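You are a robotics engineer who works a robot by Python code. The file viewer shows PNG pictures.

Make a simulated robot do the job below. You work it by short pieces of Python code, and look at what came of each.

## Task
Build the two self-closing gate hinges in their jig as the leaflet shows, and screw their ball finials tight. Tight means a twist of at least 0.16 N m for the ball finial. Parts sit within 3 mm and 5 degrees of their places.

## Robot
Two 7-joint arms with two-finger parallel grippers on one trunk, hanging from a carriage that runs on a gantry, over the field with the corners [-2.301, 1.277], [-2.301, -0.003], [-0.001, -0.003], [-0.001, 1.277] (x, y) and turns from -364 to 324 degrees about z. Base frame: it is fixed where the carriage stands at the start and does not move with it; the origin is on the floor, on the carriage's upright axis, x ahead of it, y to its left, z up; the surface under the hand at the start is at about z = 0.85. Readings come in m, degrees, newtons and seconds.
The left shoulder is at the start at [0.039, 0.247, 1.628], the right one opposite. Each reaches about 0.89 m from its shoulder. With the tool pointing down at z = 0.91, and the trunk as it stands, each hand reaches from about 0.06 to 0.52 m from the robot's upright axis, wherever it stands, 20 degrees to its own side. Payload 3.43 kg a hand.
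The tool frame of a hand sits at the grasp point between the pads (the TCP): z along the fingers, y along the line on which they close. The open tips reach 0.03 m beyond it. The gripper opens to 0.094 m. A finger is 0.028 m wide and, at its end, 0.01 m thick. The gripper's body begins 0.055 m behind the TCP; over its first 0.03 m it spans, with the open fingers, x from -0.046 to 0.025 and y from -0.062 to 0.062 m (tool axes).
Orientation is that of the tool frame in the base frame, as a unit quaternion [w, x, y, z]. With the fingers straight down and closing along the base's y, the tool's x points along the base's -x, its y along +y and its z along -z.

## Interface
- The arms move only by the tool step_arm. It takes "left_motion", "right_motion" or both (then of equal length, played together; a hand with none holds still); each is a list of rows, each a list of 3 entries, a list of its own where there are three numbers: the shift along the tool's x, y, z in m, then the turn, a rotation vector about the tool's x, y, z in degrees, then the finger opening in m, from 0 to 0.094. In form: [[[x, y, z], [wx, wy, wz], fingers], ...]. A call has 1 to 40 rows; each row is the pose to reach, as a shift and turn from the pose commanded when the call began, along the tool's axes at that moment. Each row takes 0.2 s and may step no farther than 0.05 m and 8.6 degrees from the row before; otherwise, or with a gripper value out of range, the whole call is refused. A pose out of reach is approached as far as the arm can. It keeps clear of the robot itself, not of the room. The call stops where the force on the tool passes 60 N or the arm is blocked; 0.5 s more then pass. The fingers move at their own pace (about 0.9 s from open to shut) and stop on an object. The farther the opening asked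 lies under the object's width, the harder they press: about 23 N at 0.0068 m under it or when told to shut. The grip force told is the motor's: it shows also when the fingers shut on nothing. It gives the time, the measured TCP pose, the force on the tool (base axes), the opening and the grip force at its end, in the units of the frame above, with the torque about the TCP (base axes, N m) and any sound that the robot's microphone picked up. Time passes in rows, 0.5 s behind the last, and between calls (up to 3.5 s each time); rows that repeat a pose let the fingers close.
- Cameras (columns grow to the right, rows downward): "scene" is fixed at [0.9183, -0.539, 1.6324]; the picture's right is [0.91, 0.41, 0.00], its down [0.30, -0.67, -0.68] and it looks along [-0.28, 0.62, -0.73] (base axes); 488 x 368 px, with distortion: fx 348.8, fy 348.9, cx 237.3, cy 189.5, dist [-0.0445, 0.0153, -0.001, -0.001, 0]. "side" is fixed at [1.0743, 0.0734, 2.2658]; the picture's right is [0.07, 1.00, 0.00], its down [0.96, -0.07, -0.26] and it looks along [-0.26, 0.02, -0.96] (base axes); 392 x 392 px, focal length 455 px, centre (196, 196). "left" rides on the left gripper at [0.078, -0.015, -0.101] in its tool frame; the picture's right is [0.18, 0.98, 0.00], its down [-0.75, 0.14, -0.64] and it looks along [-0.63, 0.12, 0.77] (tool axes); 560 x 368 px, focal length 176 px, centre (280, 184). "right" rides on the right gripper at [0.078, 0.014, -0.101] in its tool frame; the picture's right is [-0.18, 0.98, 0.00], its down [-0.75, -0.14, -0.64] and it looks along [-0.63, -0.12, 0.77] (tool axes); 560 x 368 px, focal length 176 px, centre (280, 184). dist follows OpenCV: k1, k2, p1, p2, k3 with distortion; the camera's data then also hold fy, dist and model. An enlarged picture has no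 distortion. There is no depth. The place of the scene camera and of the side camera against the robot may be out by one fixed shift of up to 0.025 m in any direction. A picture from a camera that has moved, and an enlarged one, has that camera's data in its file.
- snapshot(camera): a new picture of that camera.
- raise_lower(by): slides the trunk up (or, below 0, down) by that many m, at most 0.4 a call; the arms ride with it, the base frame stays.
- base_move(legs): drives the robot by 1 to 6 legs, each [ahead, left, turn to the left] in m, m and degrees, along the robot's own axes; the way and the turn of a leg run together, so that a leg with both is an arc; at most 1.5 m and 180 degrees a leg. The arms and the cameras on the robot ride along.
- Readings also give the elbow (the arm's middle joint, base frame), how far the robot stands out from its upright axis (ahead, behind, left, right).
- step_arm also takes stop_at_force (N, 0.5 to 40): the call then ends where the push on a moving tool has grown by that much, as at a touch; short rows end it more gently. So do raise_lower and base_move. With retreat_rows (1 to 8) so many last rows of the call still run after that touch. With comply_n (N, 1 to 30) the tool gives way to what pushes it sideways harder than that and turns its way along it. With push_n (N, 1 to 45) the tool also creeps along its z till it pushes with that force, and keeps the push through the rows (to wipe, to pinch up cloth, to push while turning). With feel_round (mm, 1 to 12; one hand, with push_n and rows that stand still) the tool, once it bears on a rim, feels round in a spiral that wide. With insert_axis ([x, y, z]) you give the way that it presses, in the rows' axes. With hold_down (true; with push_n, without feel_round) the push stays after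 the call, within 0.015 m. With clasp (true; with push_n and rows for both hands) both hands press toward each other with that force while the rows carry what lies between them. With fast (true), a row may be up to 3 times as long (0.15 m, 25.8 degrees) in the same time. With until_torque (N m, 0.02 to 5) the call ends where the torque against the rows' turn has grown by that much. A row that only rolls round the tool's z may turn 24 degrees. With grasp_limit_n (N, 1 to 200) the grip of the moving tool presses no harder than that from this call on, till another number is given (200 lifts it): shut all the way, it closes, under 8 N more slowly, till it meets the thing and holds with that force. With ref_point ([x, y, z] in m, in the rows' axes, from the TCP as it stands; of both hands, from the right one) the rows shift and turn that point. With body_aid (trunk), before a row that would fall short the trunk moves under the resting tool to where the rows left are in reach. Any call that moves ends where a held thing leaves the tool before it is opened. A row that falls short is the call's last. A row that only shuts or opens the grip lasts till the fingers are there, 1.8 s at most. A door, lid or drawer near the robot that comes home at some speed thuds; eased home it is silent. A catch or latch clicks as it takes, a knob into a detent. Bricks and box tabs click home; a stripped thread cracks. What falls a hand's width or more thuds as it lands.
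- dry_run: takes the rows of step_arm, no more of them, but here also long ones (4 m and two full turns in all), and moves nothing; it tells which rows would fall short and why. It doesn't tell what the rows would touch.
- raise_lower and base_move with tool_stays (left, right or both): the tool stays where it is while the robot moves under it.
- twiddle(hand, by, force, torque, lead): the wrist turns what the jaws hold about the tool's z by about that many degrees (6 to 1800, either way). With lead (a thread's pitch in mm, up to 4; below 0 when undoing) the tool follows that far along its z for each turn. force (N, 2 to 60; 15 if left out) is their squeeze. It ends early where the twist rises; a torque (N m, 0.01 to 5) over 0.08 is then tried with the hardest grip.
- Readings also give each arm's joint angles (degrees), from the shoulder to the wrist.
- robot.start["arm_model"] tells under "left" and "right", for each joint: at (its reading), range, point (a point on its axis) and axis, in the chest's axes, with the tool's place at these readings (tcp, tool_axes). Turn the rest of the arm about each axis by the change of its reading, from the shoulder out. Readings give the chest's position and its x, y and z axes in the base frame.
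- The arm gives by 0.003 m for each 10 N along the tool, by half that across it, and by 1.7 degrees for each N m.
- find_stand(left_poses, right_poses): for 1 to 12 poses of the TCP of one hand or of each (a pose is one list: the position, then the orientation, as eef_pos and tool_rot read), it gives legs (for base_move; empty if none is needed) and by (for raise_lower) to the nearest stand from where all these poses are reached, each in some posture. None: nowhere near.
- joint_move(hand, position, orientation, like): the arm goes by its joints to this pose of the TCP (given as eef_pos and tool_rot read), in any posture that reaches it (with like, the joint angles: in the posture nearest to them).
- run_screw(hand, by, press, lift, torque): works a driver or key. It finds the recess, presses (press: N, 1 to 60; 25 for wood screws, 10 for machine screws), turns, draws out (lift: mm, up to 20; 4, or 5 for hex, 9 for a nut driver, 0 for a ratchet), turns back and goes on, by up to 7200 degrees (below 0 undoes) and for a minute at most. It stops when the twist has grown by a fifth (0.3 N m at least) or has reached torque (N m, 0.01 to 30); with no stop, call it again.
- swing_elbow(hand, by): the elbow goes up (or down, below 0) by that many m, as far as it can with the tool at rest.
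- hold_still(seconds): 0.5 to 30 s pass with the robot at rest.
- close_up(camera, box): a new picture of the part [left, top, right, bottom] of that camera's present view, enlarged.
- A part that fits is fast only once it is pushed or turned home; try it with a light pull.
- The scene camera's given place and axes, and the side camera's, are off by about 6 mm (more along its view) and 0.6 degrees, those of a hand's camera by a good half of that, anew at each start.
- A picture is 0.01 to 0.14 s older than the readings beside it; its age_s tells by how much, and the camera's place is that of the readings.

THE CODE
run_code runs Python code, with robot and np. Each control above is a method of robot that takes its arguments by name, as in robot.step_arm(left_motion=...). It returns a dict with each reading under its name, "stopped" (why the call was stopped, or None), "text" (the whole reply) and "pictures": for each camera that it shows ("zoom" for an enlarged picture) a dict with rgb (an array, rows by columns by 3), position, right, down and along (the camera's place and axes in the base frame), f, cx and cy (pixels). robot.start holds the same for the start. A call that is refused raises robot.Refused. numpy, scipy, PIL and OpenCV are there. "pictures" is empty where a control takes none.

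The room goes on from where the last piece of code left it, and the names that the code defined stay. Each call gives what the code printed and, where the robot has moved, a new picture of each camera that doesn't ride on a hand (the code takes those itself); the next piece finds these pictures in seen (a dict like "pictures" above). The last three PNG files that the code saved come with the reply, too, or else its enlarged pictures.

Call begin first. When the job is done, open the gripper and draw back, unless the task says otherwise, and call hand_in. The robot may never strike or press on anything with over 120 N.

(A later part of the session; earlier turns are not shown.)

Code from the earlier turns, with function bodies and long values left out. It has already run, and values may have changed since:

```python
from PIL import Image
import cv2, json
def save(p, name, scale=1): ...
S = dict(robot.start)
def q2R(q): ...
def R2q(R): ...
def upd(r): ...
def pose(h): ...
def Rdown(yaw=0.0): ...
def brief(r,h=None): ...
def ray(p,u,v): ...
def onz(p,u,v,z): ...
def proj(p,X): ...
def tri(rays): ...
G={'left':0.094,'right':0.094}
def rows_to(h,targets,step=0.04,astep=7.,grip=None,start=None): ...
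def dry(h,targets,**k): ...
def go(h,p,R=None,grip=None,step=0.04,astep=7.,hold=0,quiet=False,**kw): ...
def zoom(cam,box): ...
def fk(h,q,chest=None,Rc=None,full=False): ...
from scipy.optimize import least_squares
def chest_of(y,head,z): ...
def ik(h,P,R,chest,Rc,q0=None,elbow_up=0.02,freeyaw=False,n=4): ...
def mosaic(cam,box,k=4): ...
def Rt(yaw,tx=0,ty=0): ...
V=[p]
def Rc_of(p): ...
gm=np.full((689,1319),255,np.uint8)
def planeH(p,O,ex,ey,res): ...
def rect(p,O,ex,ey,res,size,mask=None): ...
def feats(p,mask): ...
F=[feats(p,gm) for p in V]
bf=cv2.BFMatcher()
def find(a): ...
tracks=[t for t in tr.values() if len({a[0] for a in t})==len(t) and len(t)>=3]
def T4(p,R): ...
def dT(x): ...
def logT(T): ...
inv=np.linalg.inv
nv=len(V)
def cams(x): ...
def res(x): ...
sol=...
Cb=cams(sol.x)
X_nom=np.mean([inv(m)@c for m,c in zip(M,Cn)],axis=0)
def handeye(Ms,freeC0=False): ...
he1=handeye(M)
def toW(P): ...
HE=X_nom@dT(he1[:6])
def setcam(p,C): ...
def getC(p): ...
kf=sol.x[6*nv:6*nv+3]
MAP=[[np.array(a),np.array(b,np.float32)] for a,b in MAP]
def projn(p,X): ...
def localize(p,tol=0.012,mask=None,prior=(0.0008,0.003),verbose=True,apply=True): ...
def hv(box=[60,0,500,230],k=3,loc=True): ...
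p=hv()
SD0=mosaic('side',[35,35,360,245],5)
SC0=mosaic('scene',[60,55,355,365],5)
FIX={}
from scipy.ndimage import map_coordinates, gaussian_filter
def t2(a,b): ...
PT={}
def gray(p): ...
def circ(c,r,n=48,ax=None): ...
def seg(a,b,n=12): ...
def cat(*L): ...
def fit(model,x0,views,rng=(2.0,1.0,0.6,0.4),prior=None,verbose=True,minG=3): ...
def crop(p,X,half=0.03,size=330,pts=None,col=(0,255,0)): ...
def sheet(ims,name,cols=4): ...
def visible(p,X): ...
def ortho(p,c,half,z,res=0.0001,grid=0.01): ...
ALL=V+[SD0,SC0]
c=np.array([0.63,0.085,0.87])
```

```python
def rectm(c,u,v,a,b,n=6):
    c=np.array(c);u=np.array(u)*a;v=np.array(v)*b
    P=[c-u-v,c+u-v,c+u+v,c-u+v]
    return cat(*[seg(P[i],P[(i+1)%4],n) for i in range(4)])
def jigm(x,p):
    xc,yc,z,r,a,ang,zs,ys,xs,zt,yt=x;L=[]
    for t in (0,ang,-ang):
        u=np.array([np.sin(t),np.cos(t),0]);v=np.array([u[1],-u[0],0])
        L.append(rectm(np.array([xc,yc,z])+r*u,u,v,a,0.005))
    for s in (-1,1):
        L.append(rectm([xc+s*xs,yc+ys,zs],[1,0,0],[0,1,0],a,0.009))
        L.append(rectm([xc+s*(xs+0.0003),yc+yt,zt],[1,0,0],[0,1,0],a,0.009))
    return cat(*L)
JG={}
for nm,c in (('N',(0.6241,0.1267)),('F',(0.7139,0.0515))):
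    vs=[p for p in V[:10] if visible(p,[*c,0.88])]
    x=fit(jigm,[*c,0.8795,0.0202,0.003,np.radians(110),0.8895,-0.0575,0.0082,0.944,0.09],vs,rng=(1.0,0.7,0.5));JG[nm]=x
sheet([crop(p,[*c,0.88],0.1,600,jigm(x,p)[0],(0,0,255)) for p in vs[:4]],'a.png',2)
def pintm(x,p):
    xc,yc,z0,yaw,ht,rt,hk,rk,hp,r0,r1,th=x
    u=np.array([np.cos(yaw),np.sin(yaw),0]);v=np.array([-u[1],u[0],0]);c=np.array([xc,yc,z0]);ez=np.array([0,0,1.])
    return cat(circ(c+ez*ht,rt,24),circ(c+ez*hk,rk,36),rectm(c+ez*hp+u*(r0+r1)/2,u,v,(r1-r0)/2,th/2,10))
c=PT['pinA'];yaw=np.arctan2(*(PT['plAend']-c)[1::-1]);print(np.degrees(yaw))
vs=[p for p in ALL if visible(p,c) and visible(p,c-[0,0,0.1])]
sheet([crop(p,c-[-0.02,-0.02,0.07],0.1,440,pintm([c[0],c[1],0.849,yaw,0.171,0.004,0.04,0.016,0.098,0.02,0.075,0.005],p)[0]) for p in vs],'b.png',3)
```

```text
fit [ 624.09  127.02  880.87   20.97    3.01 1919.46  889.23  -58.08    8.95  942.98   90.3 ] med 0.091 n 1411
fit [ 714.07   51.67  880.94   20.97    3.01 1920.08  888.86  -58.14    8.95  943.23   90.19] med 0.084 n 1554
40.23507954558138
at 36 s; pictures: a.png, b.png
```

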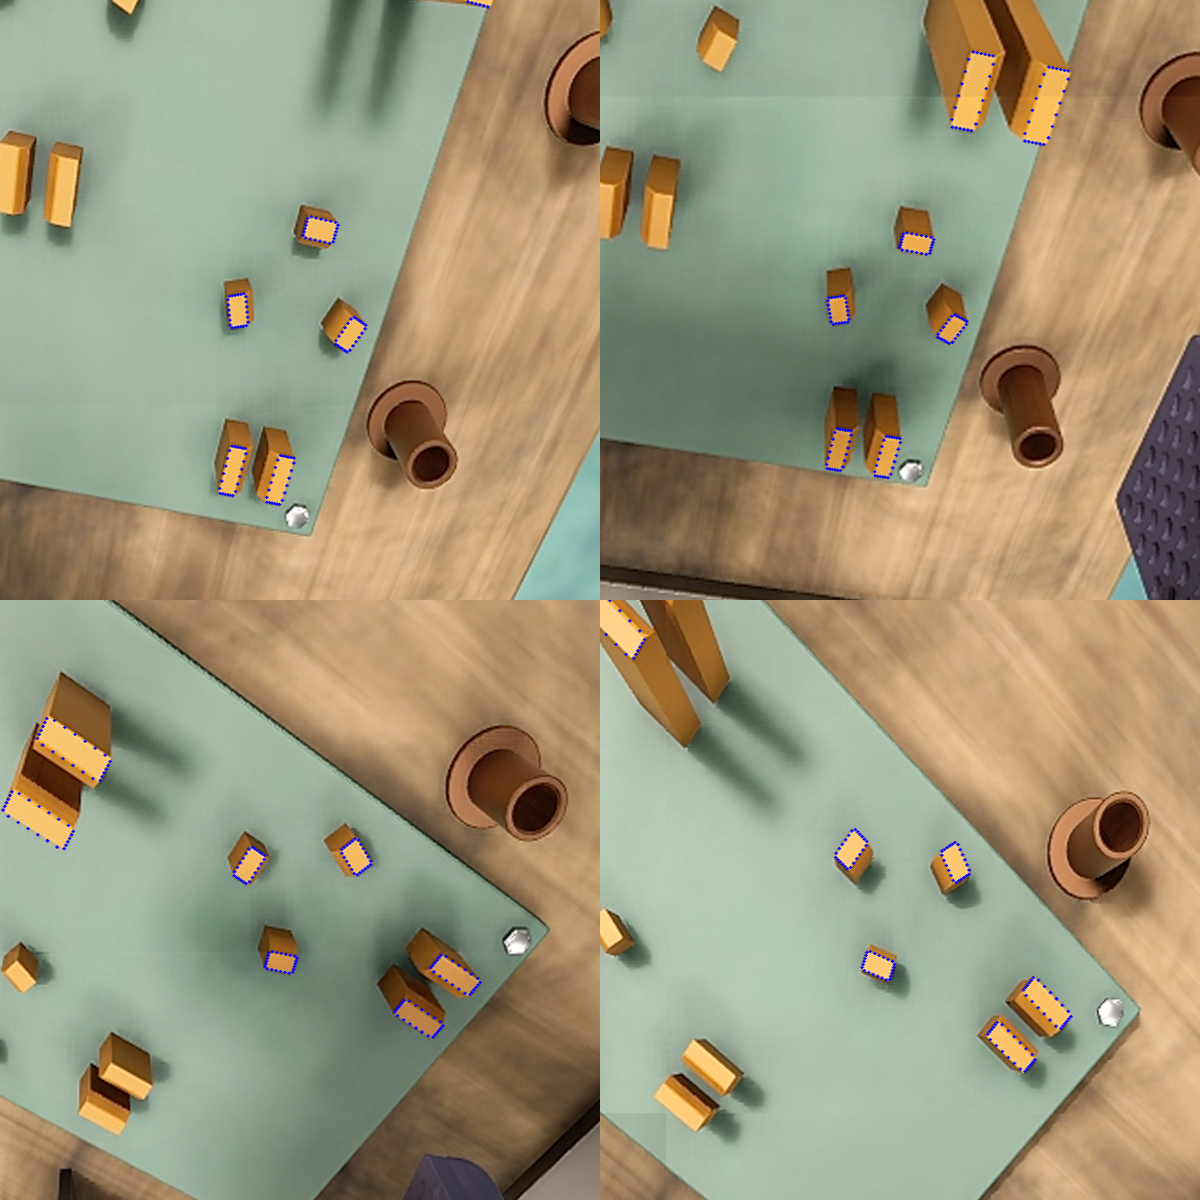

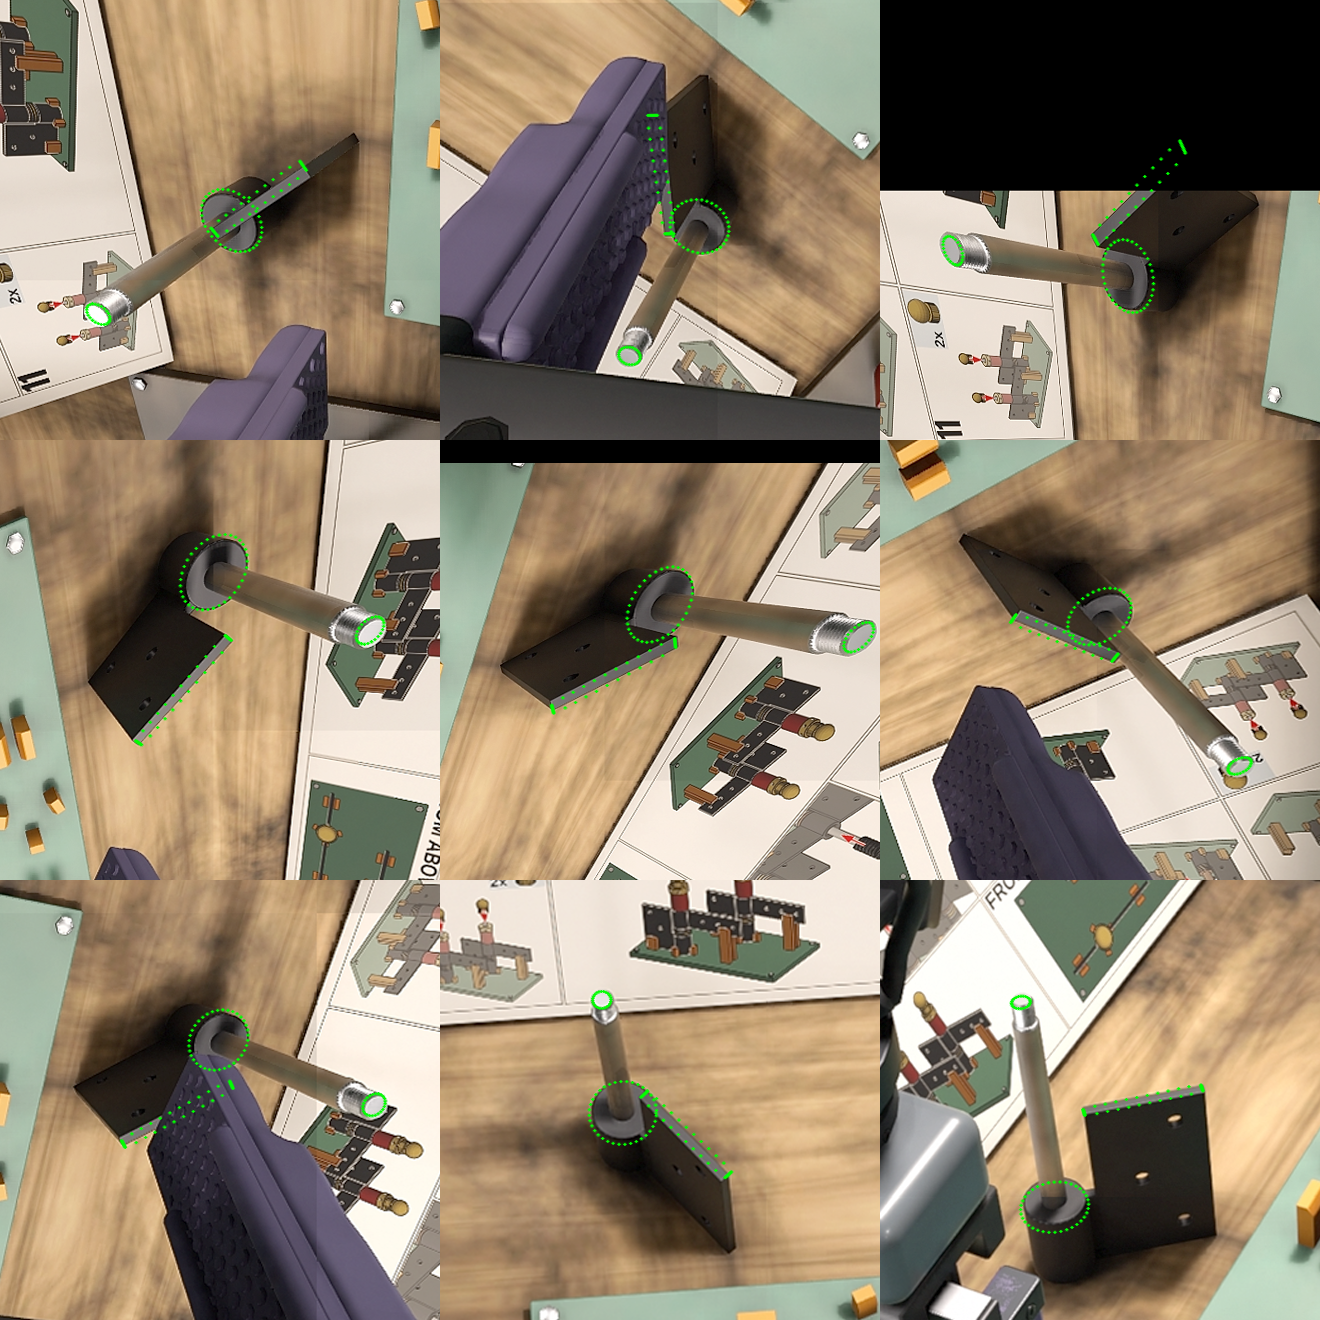

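```python
c=PT['pinA'];pr=[1,1,1e-6,1,1,1,1,1,1,1,1,1]
xA=fit(pintm,[c[0],c[1],0.849,yaw,0.171,0.004,0.04,0.015,0.098,0.02,0.075,0.005],[vs[i] for i in (0,2,3,4,5,7,8)],rng=(1.5,1,0.6,0.4),prior=pr)
ims=[crop(p,c-[-0.02,-0.02,0.07],0.1,440,pintm(xA,p)[0]) for p in (vs[0],vs[3],vs[4])]
c=PT['pinB'];yawB=np.arctan2(*(PT['plBend']-c)[1::-1])
x0=xA.copy();x0[:4]=[c[0],c[1],0.861,yawB]
vb=[V[10],SD0,SC0]
xB=fit(pintm,x0,vb,rng=(2,1,0.6,0.4),prior=[1,1,1,1]+[1e-5]*8)
ims+=[crop(p,c-[-0.02,0.02,0.07],0.1,440,pintm(xB,p)[0]) for p in vb]
sheet(ims,'a.png',3)
def ringm(x,p): return cat(circ(x[:3],x[3],40),circ(x[:3],x[4],30))
RG={};ims=[]
for nm,ro,ri in [('w1',.015,.0065),('w2',.015,.0065),('w3',.015,.0065),('w4',.015,.0065),('red1',.015,.012),('red2',.015,.012),('bush1',.009,.0068),('bush2',.009,.0068),('strap1',.015,.011),('strap2',.015,.011),('cage1',.015,.0065),('cage2',.015,.0065),('col1',.017,.006),('col2',.017,.006)]:
    vv=[p for p in ALL if visible(p,PT[nm]) and np.linalg.norm(p['position'][:2]-PT[nm][:2])<(0.25 if p['cam']=='left' else 2)]
    print(nm,len(vv),end=' ')
    RG[nm]=fit(ringm,[*PT[nm],ro,ri],vv,rng=(1.5,1,0.6))
    ims+=[crop(p,PT[nm],0.025,220,ringm(RG[nm],p)[0]) for p in (vv[0],vv[-1])]
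sheet(ims,'b.png',7)
```

```text
fit [508.46  13.13 849.   669.34 173.11   4.02  45.29  14.61  99.97  19.15  75.2    4.93] med 0.091 n 625
fit [  546.37  -182.38   860.74 -1089.72   173.11     4.02    45.29    14.61    99.97    19.15    75.2      4.93] med 0.134 n 266
w1 7 fit [ 728.67 -153.97  872.64   14.84    6.92] med 0.158 n 472
w2 3 fit [ 728.44 -229.23  872.88   14.9     6.85] med 0.131 n 206
w3 3 fit [ 728.27 -304.44  872.9    14.94    6.81] med 0.125 n 206
w4 3 fit [ 653.08 -304.22  872.97   14.86    6.81] med 0.138 n 208
red1 3 fit [ 488.97 -150.12  901.14   14.9    11.65] med 0.118 n 199
red2 3 fit [ 672.4  -226.76  901.03   14.77   11.66] med 0.117 n 210
bush1 9 fit [773.23  11.36 894.44   8.84   6.84] med 0.153 n 621
bush2 7 fit [793.47 122.57 894.3    8.8    6.77] med 0.17 n 471
strap1 4 fit [688.31 289.85 891.05  14.72  10.78] med 0.139 n 275
strap2 2 fit [523.58 392.54 903.36  15.12  10.6 ] med 0.131 n 137
cage1 3 fit [661.57 372.56 866.15  14.84   6.86] med 0.127 n 210
cage2 2 fit [721.71 487.54 866.16  14.86   6.73] med 0.14 n 140
col1 2 fit [652.64 456.39 875.13  16.93   6.48] med 0.13 n 140
col2 2 fit [810.41 467.19 862.75  16.94   6.49] med 0.121 n 140
at 36 s; pictures: a.png, b.png
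```

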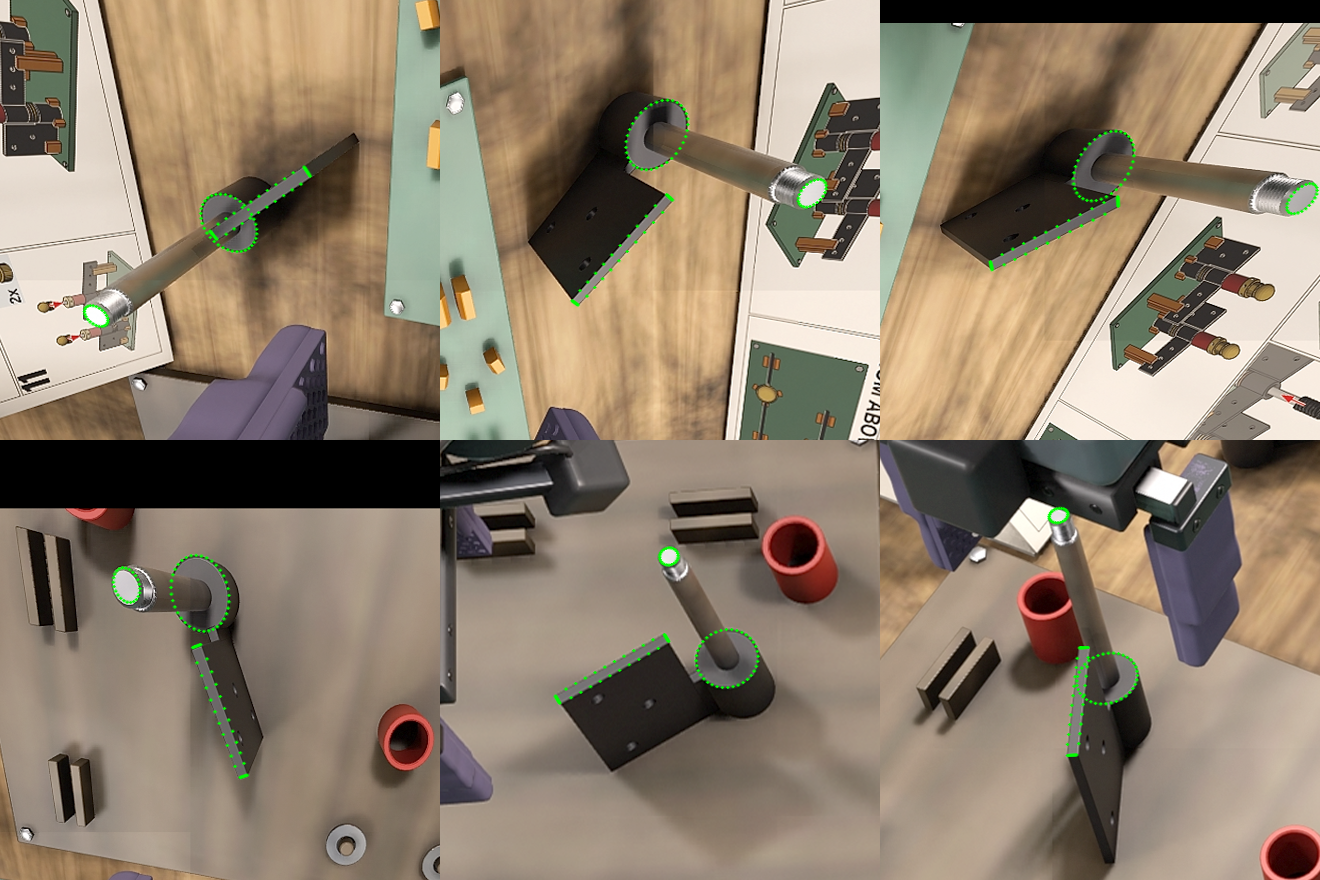

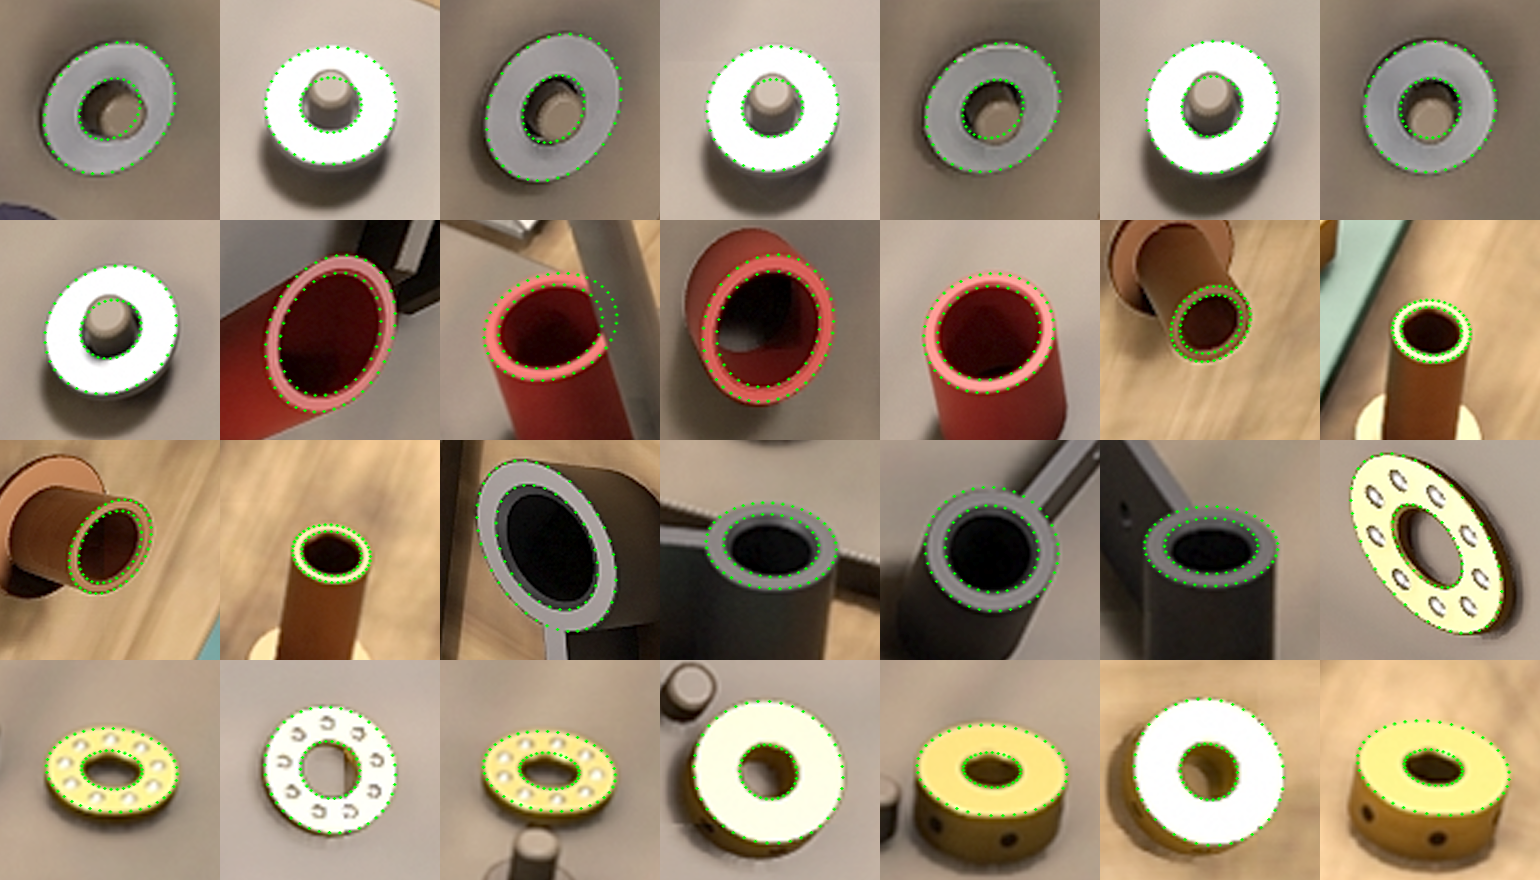

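```python
print(t2((1101,31),(420,15)))
def shoulder(): return np.array(S['chest position'])+np.array(S['chest axes']).T@[0.04,0.2462,0]
def best_trunk(P,R=None,D=0.65):
    W=np.array(P)-0.19*(np.array([0,0,-1.]) if R is None else R[:,2]);h=np.linalg.norm((W-shoulder())[:2])
    return min(1.627,W[2]+np.sqrt(max(D*D-h*h,0.0))),h
def leafclear(pts=None):
    if pts is None: pts=fk('left',S['left_joint angles'],full=True)[2]
    a=np.array([0.285,1.105]);b=np.array([0.455,0.85]);m=9
    for i,j in ((1,3),(3,4),(4,5)):
        for s in np.linspace(0,1,15):
            P=pts[i]+(pts[j]-pts[i])*s;q=P[[0,2]];t=np.clip((q-a)@(b-a)/((b-a)@(b-a)),0,1)
            m=min(m,np.hypot(np.linalg.norm(q-a-t*(b-a)),max(0,-0.11-P[1],P[1]-0.31)))
    return m
def brief(r,h='left'):
    p,R=pose(h);yaw=np.degrees(np.arctan2(-R[1,0],-R[0,0]))
    print('p',(p*1000).round(1),'tilt',np.degrees(R[:2,2]).round(2),'yaw %.1f'%yaw,'F',S[h+'_contact_force'],'T',S[h+'_torque'],'gap',S[h+'_finger_gap'],S[h+'_finger_force'],'ch %.3f'%S['chest position'][2],'clr %.3f'%leafclear(),'J',np.round(S[h+'_joint angles']).astype(int).tolist(),'| STOP '+str(r['stopped']) if r.get('stopped') else '')
    for l in r.get('text','').split('\n'):
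        k=l.split(':')[0]
        if not(k.startswith(('left_','right_','time','trunk travel','robot x','stands out','chest'))) and l.strip(): print('   >',l)
        if k=='left_mean force': print('   >',l)
def trunk(z,**kw):
    d=min(z,1.6272)-S['chest position'][2]
    if abs(d)<0.003: return
    if d<0:
        pts=fk('left',S['left_joint angles'],full=True)[2]+[0,0,d]
        assert leafclear(pts)>0.085,leafclear(pts)
    r=upd(robot.raise_lower(by=float(d),**kw));brief(r);return r
def L(P=None,R=None,**k):
    p0,R0=pose('left')
    return go('left',p0 if P is None else P,R0 if R is None else R,**k)
def grip(g,n=1,**kw):
    G['left']=g
    r=upd(robot.step_arm(left_motion=[[[0,0,0],[0,0,0],g]]*n,**kw));brief(r);return r
r=L([0.56,0.16,1.12],Rt(-90),grip=0.0)
r=L([0.56,0.16,0.95],Rt(-90))
print(best_trunk([0.56,0.16,0.88]))
trunk(1.58)
p=hv([100,0,460,230],3);save(p,'a.png')
r=L([0.56,0.16,0.888],Rt(-90),hold=3)
r=L([0.56,0.16,0.872],Rt(-90),step=0.001,stop_at_force=2.5)
```

```text
(array([0.2911, 0.3178, 1.1146]), 0.1)
p [ 559.7  161.7 1119.3] tilt [-0.08 -0.24] yaw -89.8 F [-0.6, -0.4, -0.2] T [-0.02, 0.0, 0.01] gap 0.0004 16.2 ch 1.627 clr 0.185 J [6, -8, 98, 107, -31, -99, -90] 
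   > left joints allow a turn about the tool's z of: [110.0, -330.0]
p [560.3 161.7 947.4] tilt [-0.08 -0.24] yaw -89.8 F [0.3, 0.9, 0.3] T [-0.02, -0.01, 0.01] gap 0.0004 16.4 ch 1.627 clr 0.146 J [-8, -2, 80, 74, -22, -69, -81] 
   > left joints allow a turn about the tool's z of: [220.0, -360.0]
(1.627, np.float64(0.3346154562792777))
p [559.6 161.3 900.8] tilt [-0.08 -0.24] yaw -89.8 F [-0.3, -0.4, 0.2] T [-0.01, 0.0, -0.01] gap 0.0004 16.2 ch 1.582 clr 0.105 J [-8, -2, 81, 74, -21, -69, -82] 
loc: n 52 / 59 med 0.137 d mm [-0.86  0.65 -0.43] deg [ 0.06 -0.06  0.03]
p [558.8 160.4 888.2] tilt [-0.24  0.24] yaw -90.3 F [-0.3, -0.3, 0.3] T [-0.01, 0.0, -0.02] gap 0.0004 16.0 ch 1.582 clr 0.105 J [-9, -1, 78, 70, -20, -66, -82] 
   > left_mean force: [-0.01, -0.32, -0.37]
   > left joints allow a turn about the tool's z of: [220.0, -360.0]
p [560.7 159.7 880.9] tilt [-0.08 -0.08] yaw -90.0 F [0.4, 0.3, 0.2] T [0.02, 0.0, 0.01] gap 0.0004 16.0 ch 1.582 clr 0.105 J [-8, 0, 78, 68, -20, -65, -82] | STOP stopped in row 11 (left hand): the force on the tool changed by as much as was asked; the commanded pose now lies on the row's line, as far along as the tool got
   > left joints allow a turn about the tool's z of: [230.0, -360.0]
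   > stopped in row 11 (left hand): the force on the tool changed by as much as was asked; the commanded pose now lies on the row's line, as far along as the tool got
at 45 s; pictures: scene, side, a.png
```

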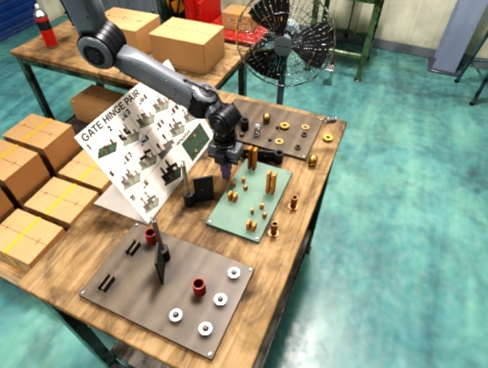

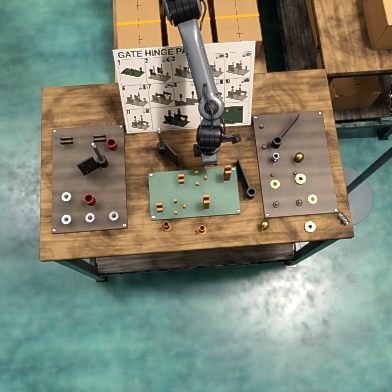

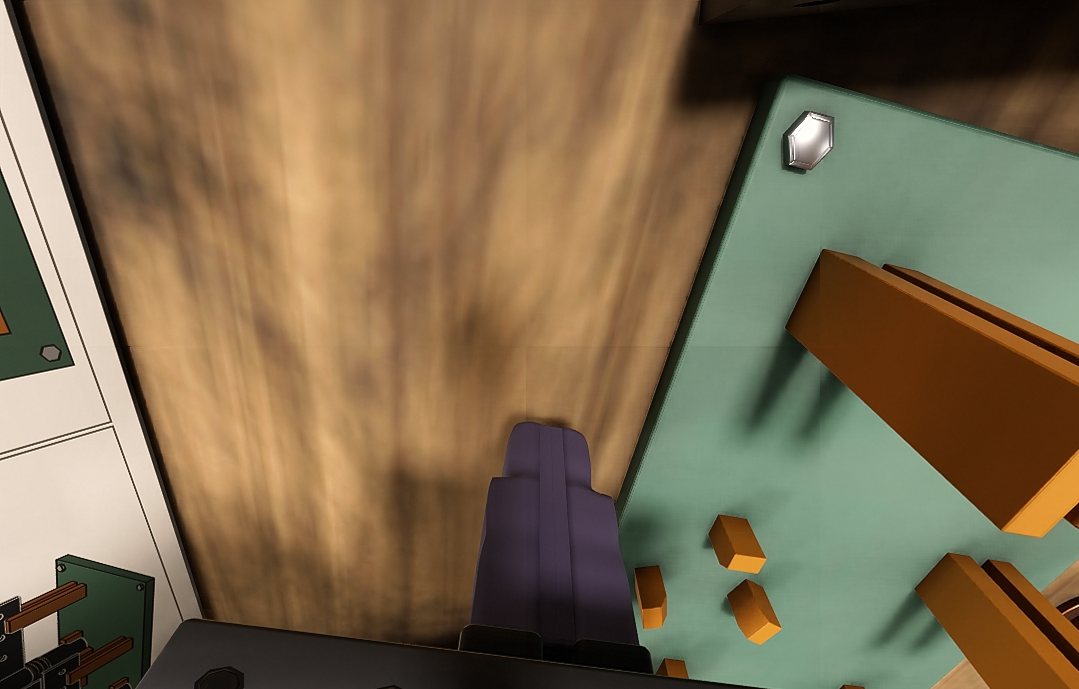

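```python
p=hv([60,0,500,230],3)
print('tool from picture',(getC(p)@inv(HE))[:3,3]*1000)
def toolview(p):
    q=dict(p);setcam(q,HE);return q
z=mosaic('left',[240,125,330,185],6);setcam(z,T4(*z['tool'])@HE);zt=toolview(z)
pts=np.array([[x,y,zz] for x in (0.014,) for y in (-0.01,0,0.01) for zz in np.arange(-0.02,0.0301,0.005)])
sheet([crop(zt,[0.014,0,0.02],0.025,800,pts)],'a.png')
q=mosaic('scene',[200,140,260,200],6);setcam(q,FIX['scene'])
T=T4(*pose('left'));pw=(T[:3,:3]@np.array([[x,y,zz] for x in (-0.014,0.014) for y in (-0.01,0,0.01) for zz in np.arange(-0.02,0.0301,0.005)]).T).T+T[:3,3]
sheet([crop(q,T[:3,3],0.05,800,pw)],'b.png')
r=L([0.56,0.16,0.96],Rt(-90))
trunk(1.63)
```

```text
loc: n 44 / 47 med 0.218 d mm [-0.62  0.81 -1.59] deg [ 0.05  0.02 -0.01]
tool from picture [560.0273 160.5958 879.2381]
p [557.6 160.1 960.6] tilt [0.24 0.08] yaw -90.0 F [-0.3, -0.5, -0.4] T [-0.01, -0.01, 0.01] gap 0.0004 16.0 ch 1.582 clr 0.115 J [-6, -7, 86, 88, -28, -79, -80] 
   > left joints allow a turn about the tool's z of: [230.0, -360.0]
p [ 558.   160.1 1007.1] tilt [0.16 0.  ] yaw -90.0 F [-0.1, -0.6, 0.4] T [-0.02, 0.02, -0.02] gap 0.0004 16.0 ch 1.628 clr 0.159 J [-5, -7, 86, 87, -27, -79, -81]
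at 47 s; pictures: scene, side, a.png, b.png
```

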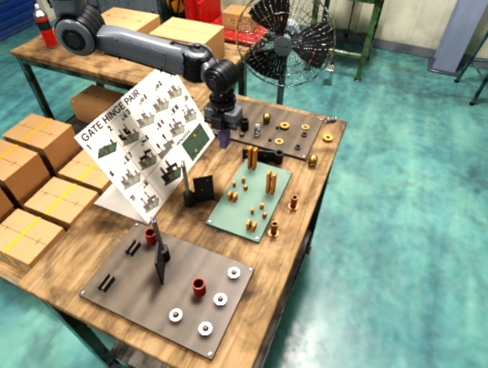

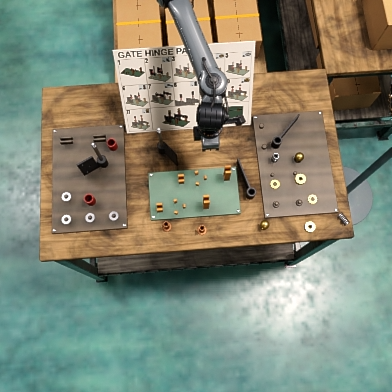

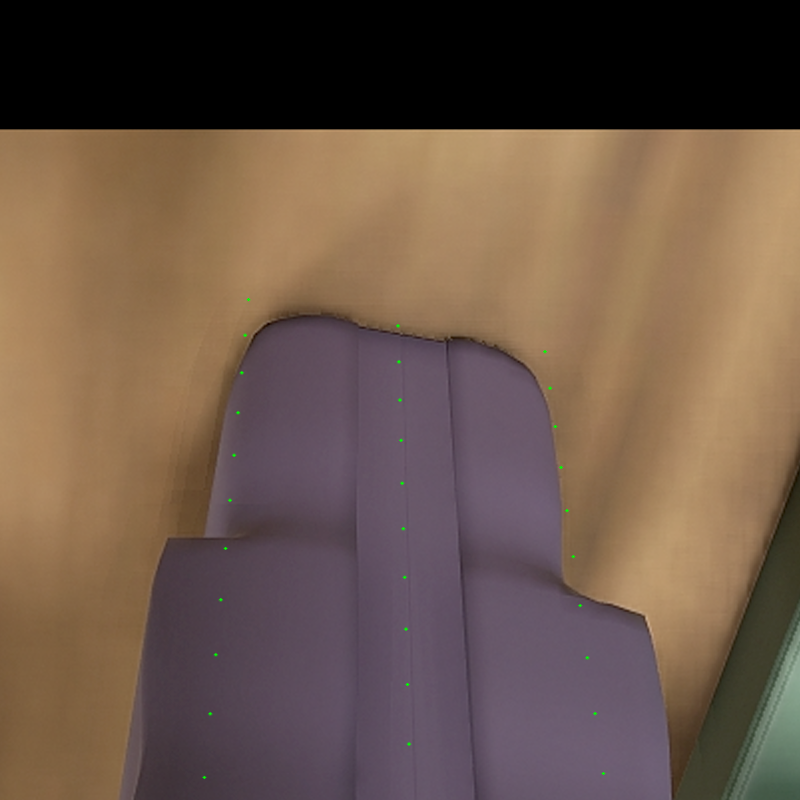

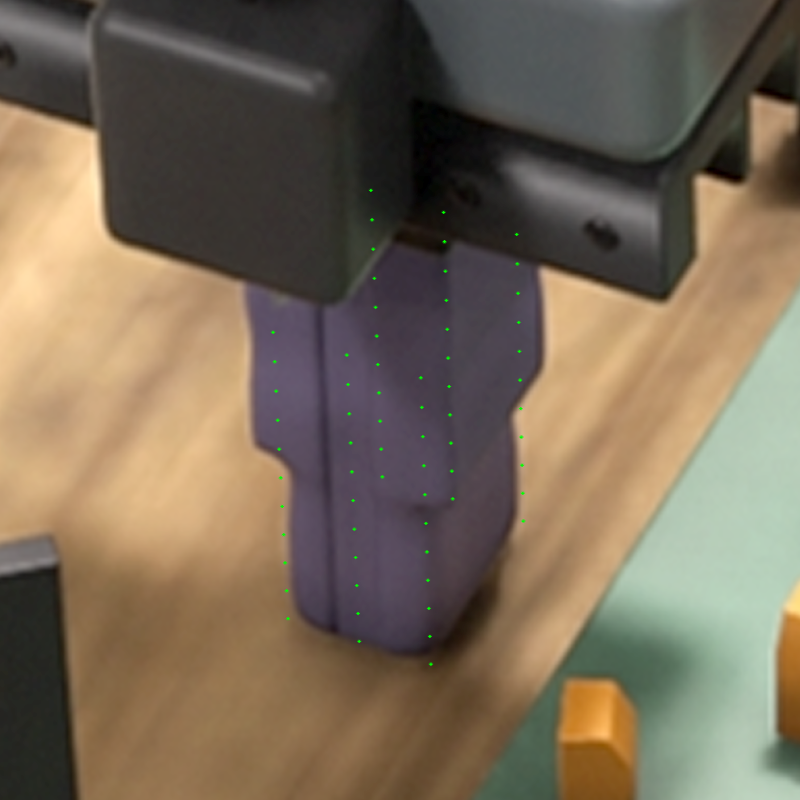

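```python
def yawof(R): return np.degrees(np.arctan2(-R[1,0],-R[0,0]))
def seetool(box=[60,0,500,230],verbose=True):
    p=mosaic('left',box,3);setcam(p,T4(*p['tool'])@HE)
    localize(p,verbose=verbose)
    p['T']=getC(p)@inv(HE)
    if verbose: print('  tool(pic)',(p['T'][:3,3]*1000).round(2),'tilt',np.degrees(p['T'][:2,2]).round(2),'yaw %.2f'%yawof(p['T'][:3,:3]))
    return p
def relmove(Tnow,Tgoal,step=0.04,astep=7.,hold=0,quiet=False,**kw):
    rows=rows_to('left',[(Tgoal[:3,3],Tgoal[:3,:3])],step=step,astep=astep,start=(Tnow[:3,3],Tnow[:3,:3]))
    rows+=[rows[-1]]*hold
    r=upd(robot.step_arm(left_motion=rows,**kw))
    if not quiet or r.get('stopped'): brief(r)
    return r
def servo(P,R,tol=0.0003,atol=0.15,n=4):
    Tg=T4(P,R)
    for i in range(n+1):
        p=seetool(verbose=False);e=logT(inv(p['T'])@Tg)
        ew=(np.array(P)-p['T'][:3,3])
        print('  servo err',(ew*1000).round(2),np.degrees(e[3:]).round(2),'loc' if p.get('loc') else 'NOLOC')
        if (np.abs(ew[:2]).max()<tol and abs(ew[2])<2*tol and np.degrees(np.abs(e[3:])).max()<atol) or i==n: break
        relmove(p['T'],Tg,step=0.01,hold=1,quiet=True)
    return p
uA=np.array([np.cos(xA[3]),np.sin(xA[3]),0]);gA=np.array([xA[0],xA[1],0.944])+0.040*uA;RA=Rdown(np.degrees(xA[3]))
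r=L([0.57,0.14,1.09],Rt(-90),grip=0.035)
r=L([gA[0],gA[1],1.09],RA)
r=L([gA[0],gA[1],0.995],RA,step=0.02)
p=servo([gA[0],gA[1],0.99],RA);save(p,'a.png')
```

```text
p [ 569.   138.9 1089.1] tilt [0.16 0.  ] yaw -90.0 F [0.8, -0.1, 0.0] T [0.02, 0.04, -0.01] gap 0.0352 0.0 ch 1.628 clr 0.180 J [2, -8, 92, 102, -31, -94, -82] 
   > left joints allow a turn about the tool's z of: [120.0, -330.0]
p [ 539.9   38.3 1089.9] tilt [0.11 0.04] yaw 38.2 F [0.8, 0.0, 0.0] T [-0.02, 0.02, -0.03] gap 0.0352 0.1 ch 1.628 clr 0.182 J [-10, -12, 55, 108, 28, -93, 22] 
   > left joints allow a turn about the tool's z of: [50.0, -180.0]
p [541.1  39.2 993.7] tilt [0.11 0.04] yaw 38.2 F [0.2, 0.0, 1.3] T [-0.01, -0.02, 0.02] gap 0.0352 0.1 ch 1.628 clr 0.151 J [0, -13, 66, 90, 23, -77, 17] 
   > left joints allow a turn about the tool's z of: [360.0, -260.0]
  servo err [-0.58  0.19 -4.35] [-0.04 -0.06 -0.15] loc
  servo err [-0.03  0.73 -0.57] [0.44 0.13 0.37] loc
  servo err [ 0.56 -0.6   0.44] [-0.05  0.   -0.08] loc
  servo err [-0.4  -0.99  0.38] [-0.04  0.01 -0.11] loc
  servo err [ 0.26  0.47 -0.53] [-0.05  0.02 -0.15] loc
at 56 s; pictures: scene, side, a.png
```

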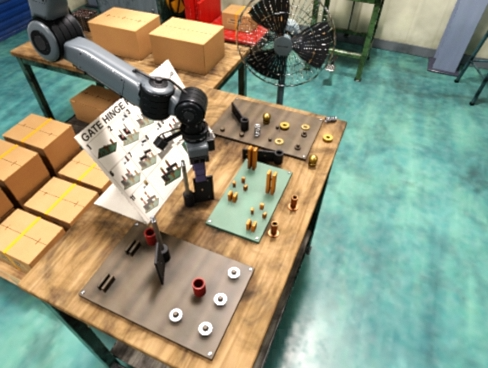

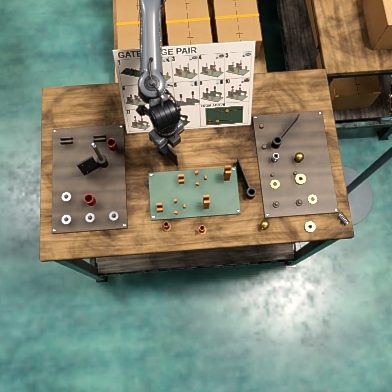

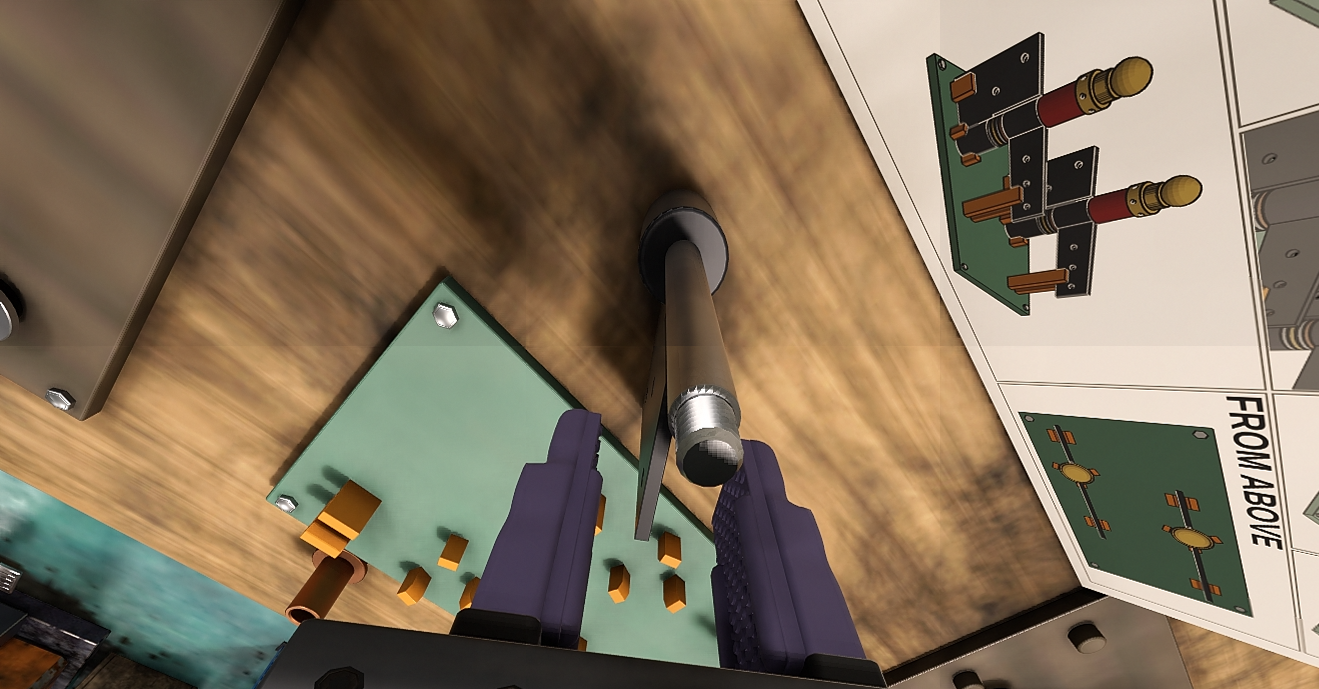

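```python
r=relmove(p['T'],T4(gA,RA),step=0.005,stop_at_force=4)
p=seetool()
grip(0.0,2)
p=seetool();save(p,'a.png')
r=relmove(p['T'],T4(gA+[0,0,0.015],RA),step=0.003,hold=3)
p=seetool();save(p,'b.png')
```

```text
p [540.1  40.  943.8] tilt [0.11 0.04] yaw 38.8 F [-0.2, 0.1, 0.2] T [0.0, -0.05, 0.01] gap 0.0352 0.1 ch 1.628 clr 0.137 J [3, -12, 71, 79, 19, -68, 18] 
   > left joints allow a turn about the tool's z of: [360.0, -250.0]
loc: n 244 / 277 med 0.128 d mm [ 0.41 -1.11  0.67] deg [-0.06  0.07 -0.09]
  tool(pic) [540.48  38.71 944.34] tilt [ 0.03 -0.02] yaw 38.70
p [540.1  39.8 943.6] tilt [0.22 0.08] yaw 38.8 F [-0.2, -0.8, -0.2] T [0.03, 0.03, 0.01] gap 0.0095 23.0 ch 1.628 clr 0.137 J [3, -11, 71, 79, 19, -68, 18] 
   > left_mean force: [0.12, -0.33, 0.24]
   > left joints allow a turn about the tool's z of: [360.0, -250.0]
loc: n 298 / 336 med 0.142 d mm [ 0.55 -1.1   0.78] deg [-0.04  0.19 -0.1 ]
  tool(pic) [540.43  38.53 944.16] tilt [0.03 0.03] yaw 38.69
p [539.6  39.6 959.5] tilt [-0.04  0.11] yaw 38.2 F [0.2, 0.0, -4.7] T [0.09, -0.08, 0.01] gap 0.0095 22.8 ch 1.628 clr 0.140 J [2, -12, 69, 83, 20, -71, 17] 
   > left_mean force: [0.03, -0.26, -5.53]
   > left joints allow a turn about the tool's z of: [350.0, -250.0]
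loc: n 317 / 345 med 0.145 d mm [-0.23 -1.52 -0.81] deg [-0.05  0.07  0.02]
  tool(pic) [539.23  38.01 958.58] tilt [-0.11  0.06] yaw 38.20
at 61 s; pictures: scene, side, a.png, b.png
```

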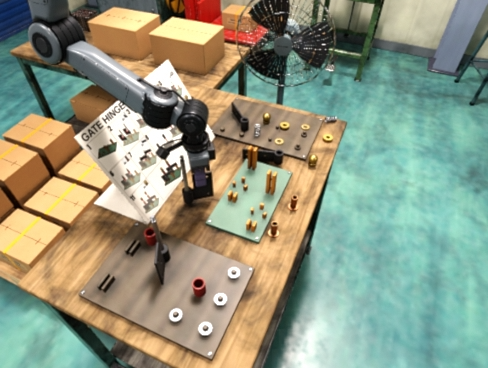

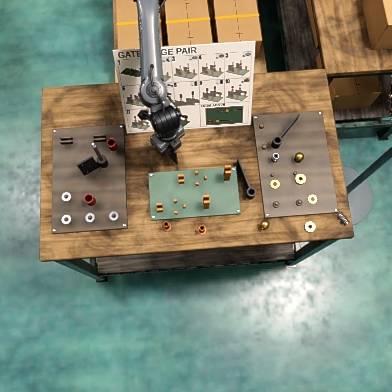

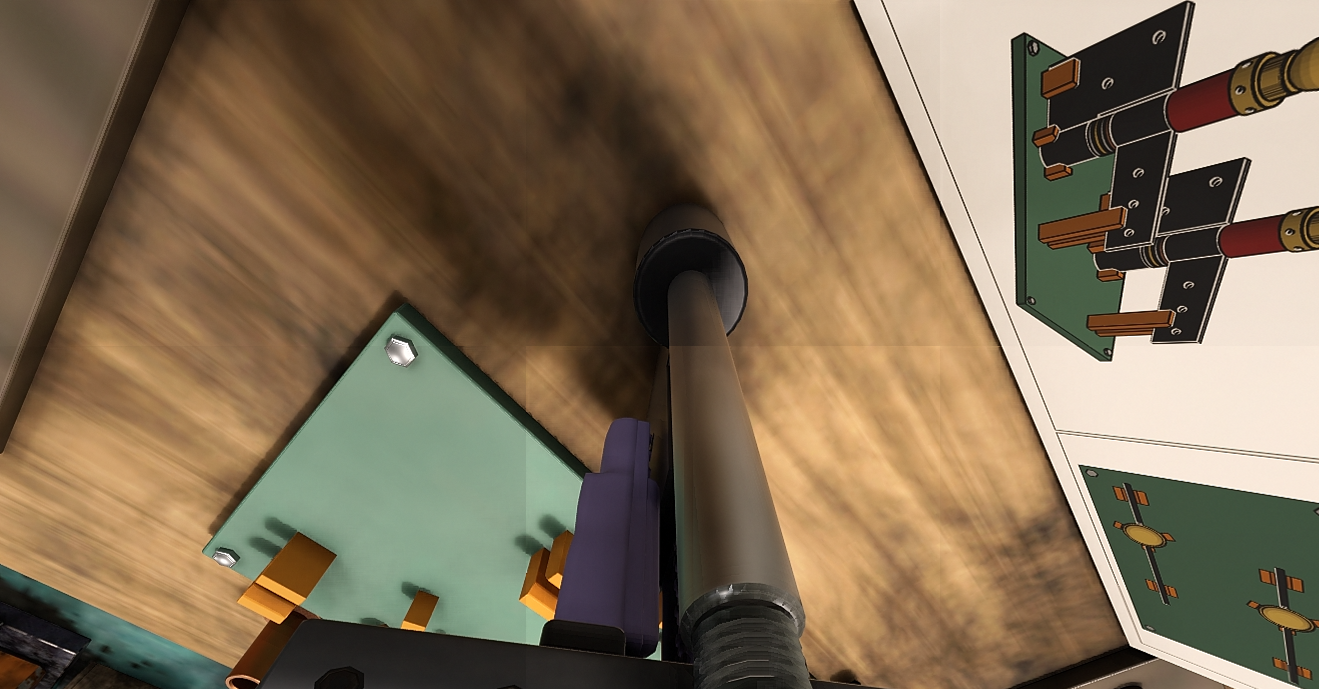

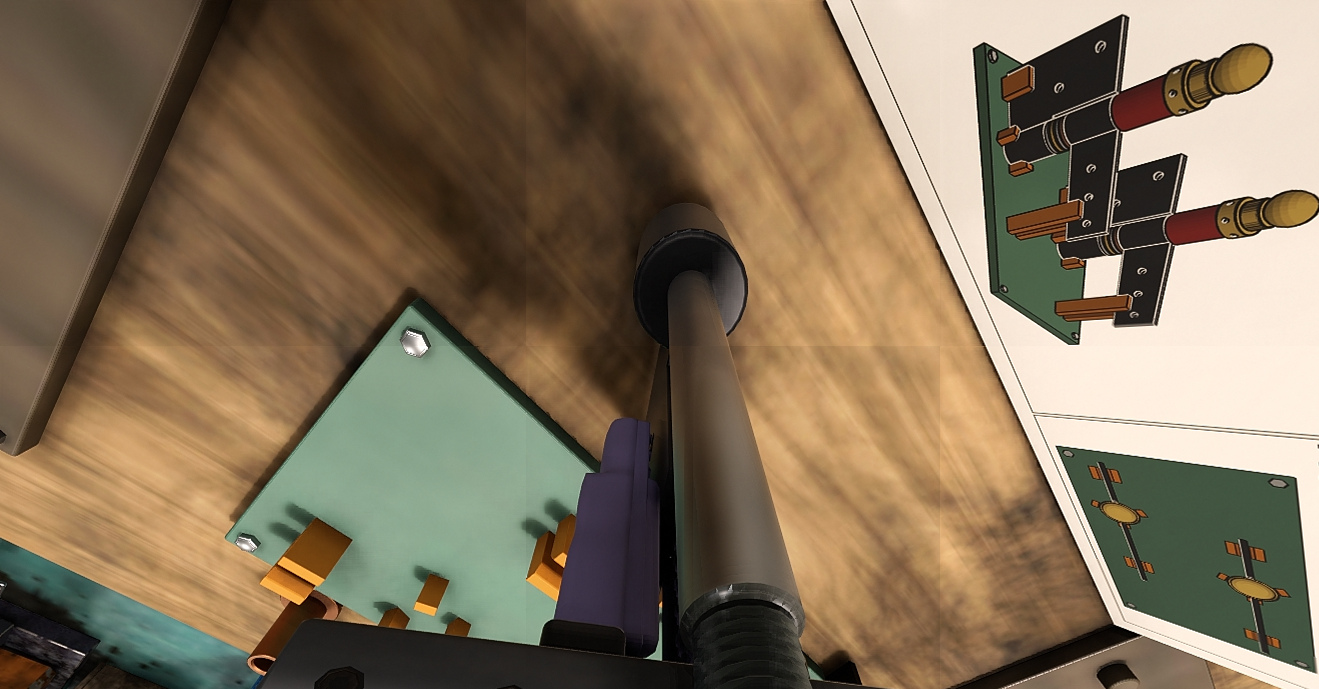

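```python
def fixview(cam,X,half=0.06):
    C=FIX[cam];f0,cx0,cy0={'side':(455.2,196,196),'scene':(348.8,237.3,189.5)}[cam]
    d=C[:3,:3].T@(np.array(X)-C[:3,3]);u=cx0+f0*d[0]/d[2];v=cy0+f0*d[1]/d[2];h=half*f0/d[2]
    q=mosaic(cam,[u-h,v-h,u+h,v+h],6);setcam(q,C);return q
q=fixview('scene',gA+[0,0,0.01],0.1);q2=fixview('side',gA+[0,0,0.01],0.1)
sheet([crop(q,gA+[0,0,0.01],0.09,700),crop(q2,gA+[0,0,0.01],0.09,700)],'a.png')
z=mosaic('left',[240,110,330,230],6);setcam(z,HE)
pts=np.array([[0.014,y,zz] for y in (-0.0047,) for zz in np.arange(-0.05,0.0301,0.005)]+[[x,-0.0025,-0.005] for x in np.arange(-0.035,0.0211,0.004)]+[[0.021,-0.0025,zz] for zz in np.arange(-0.005,0.05,0.004)])
sheet([crop(z,[0.014,0,0.0],0.035,1000,pts)],'b.png')
```

```text
at 61 s; pictures: a.png, b.png
```

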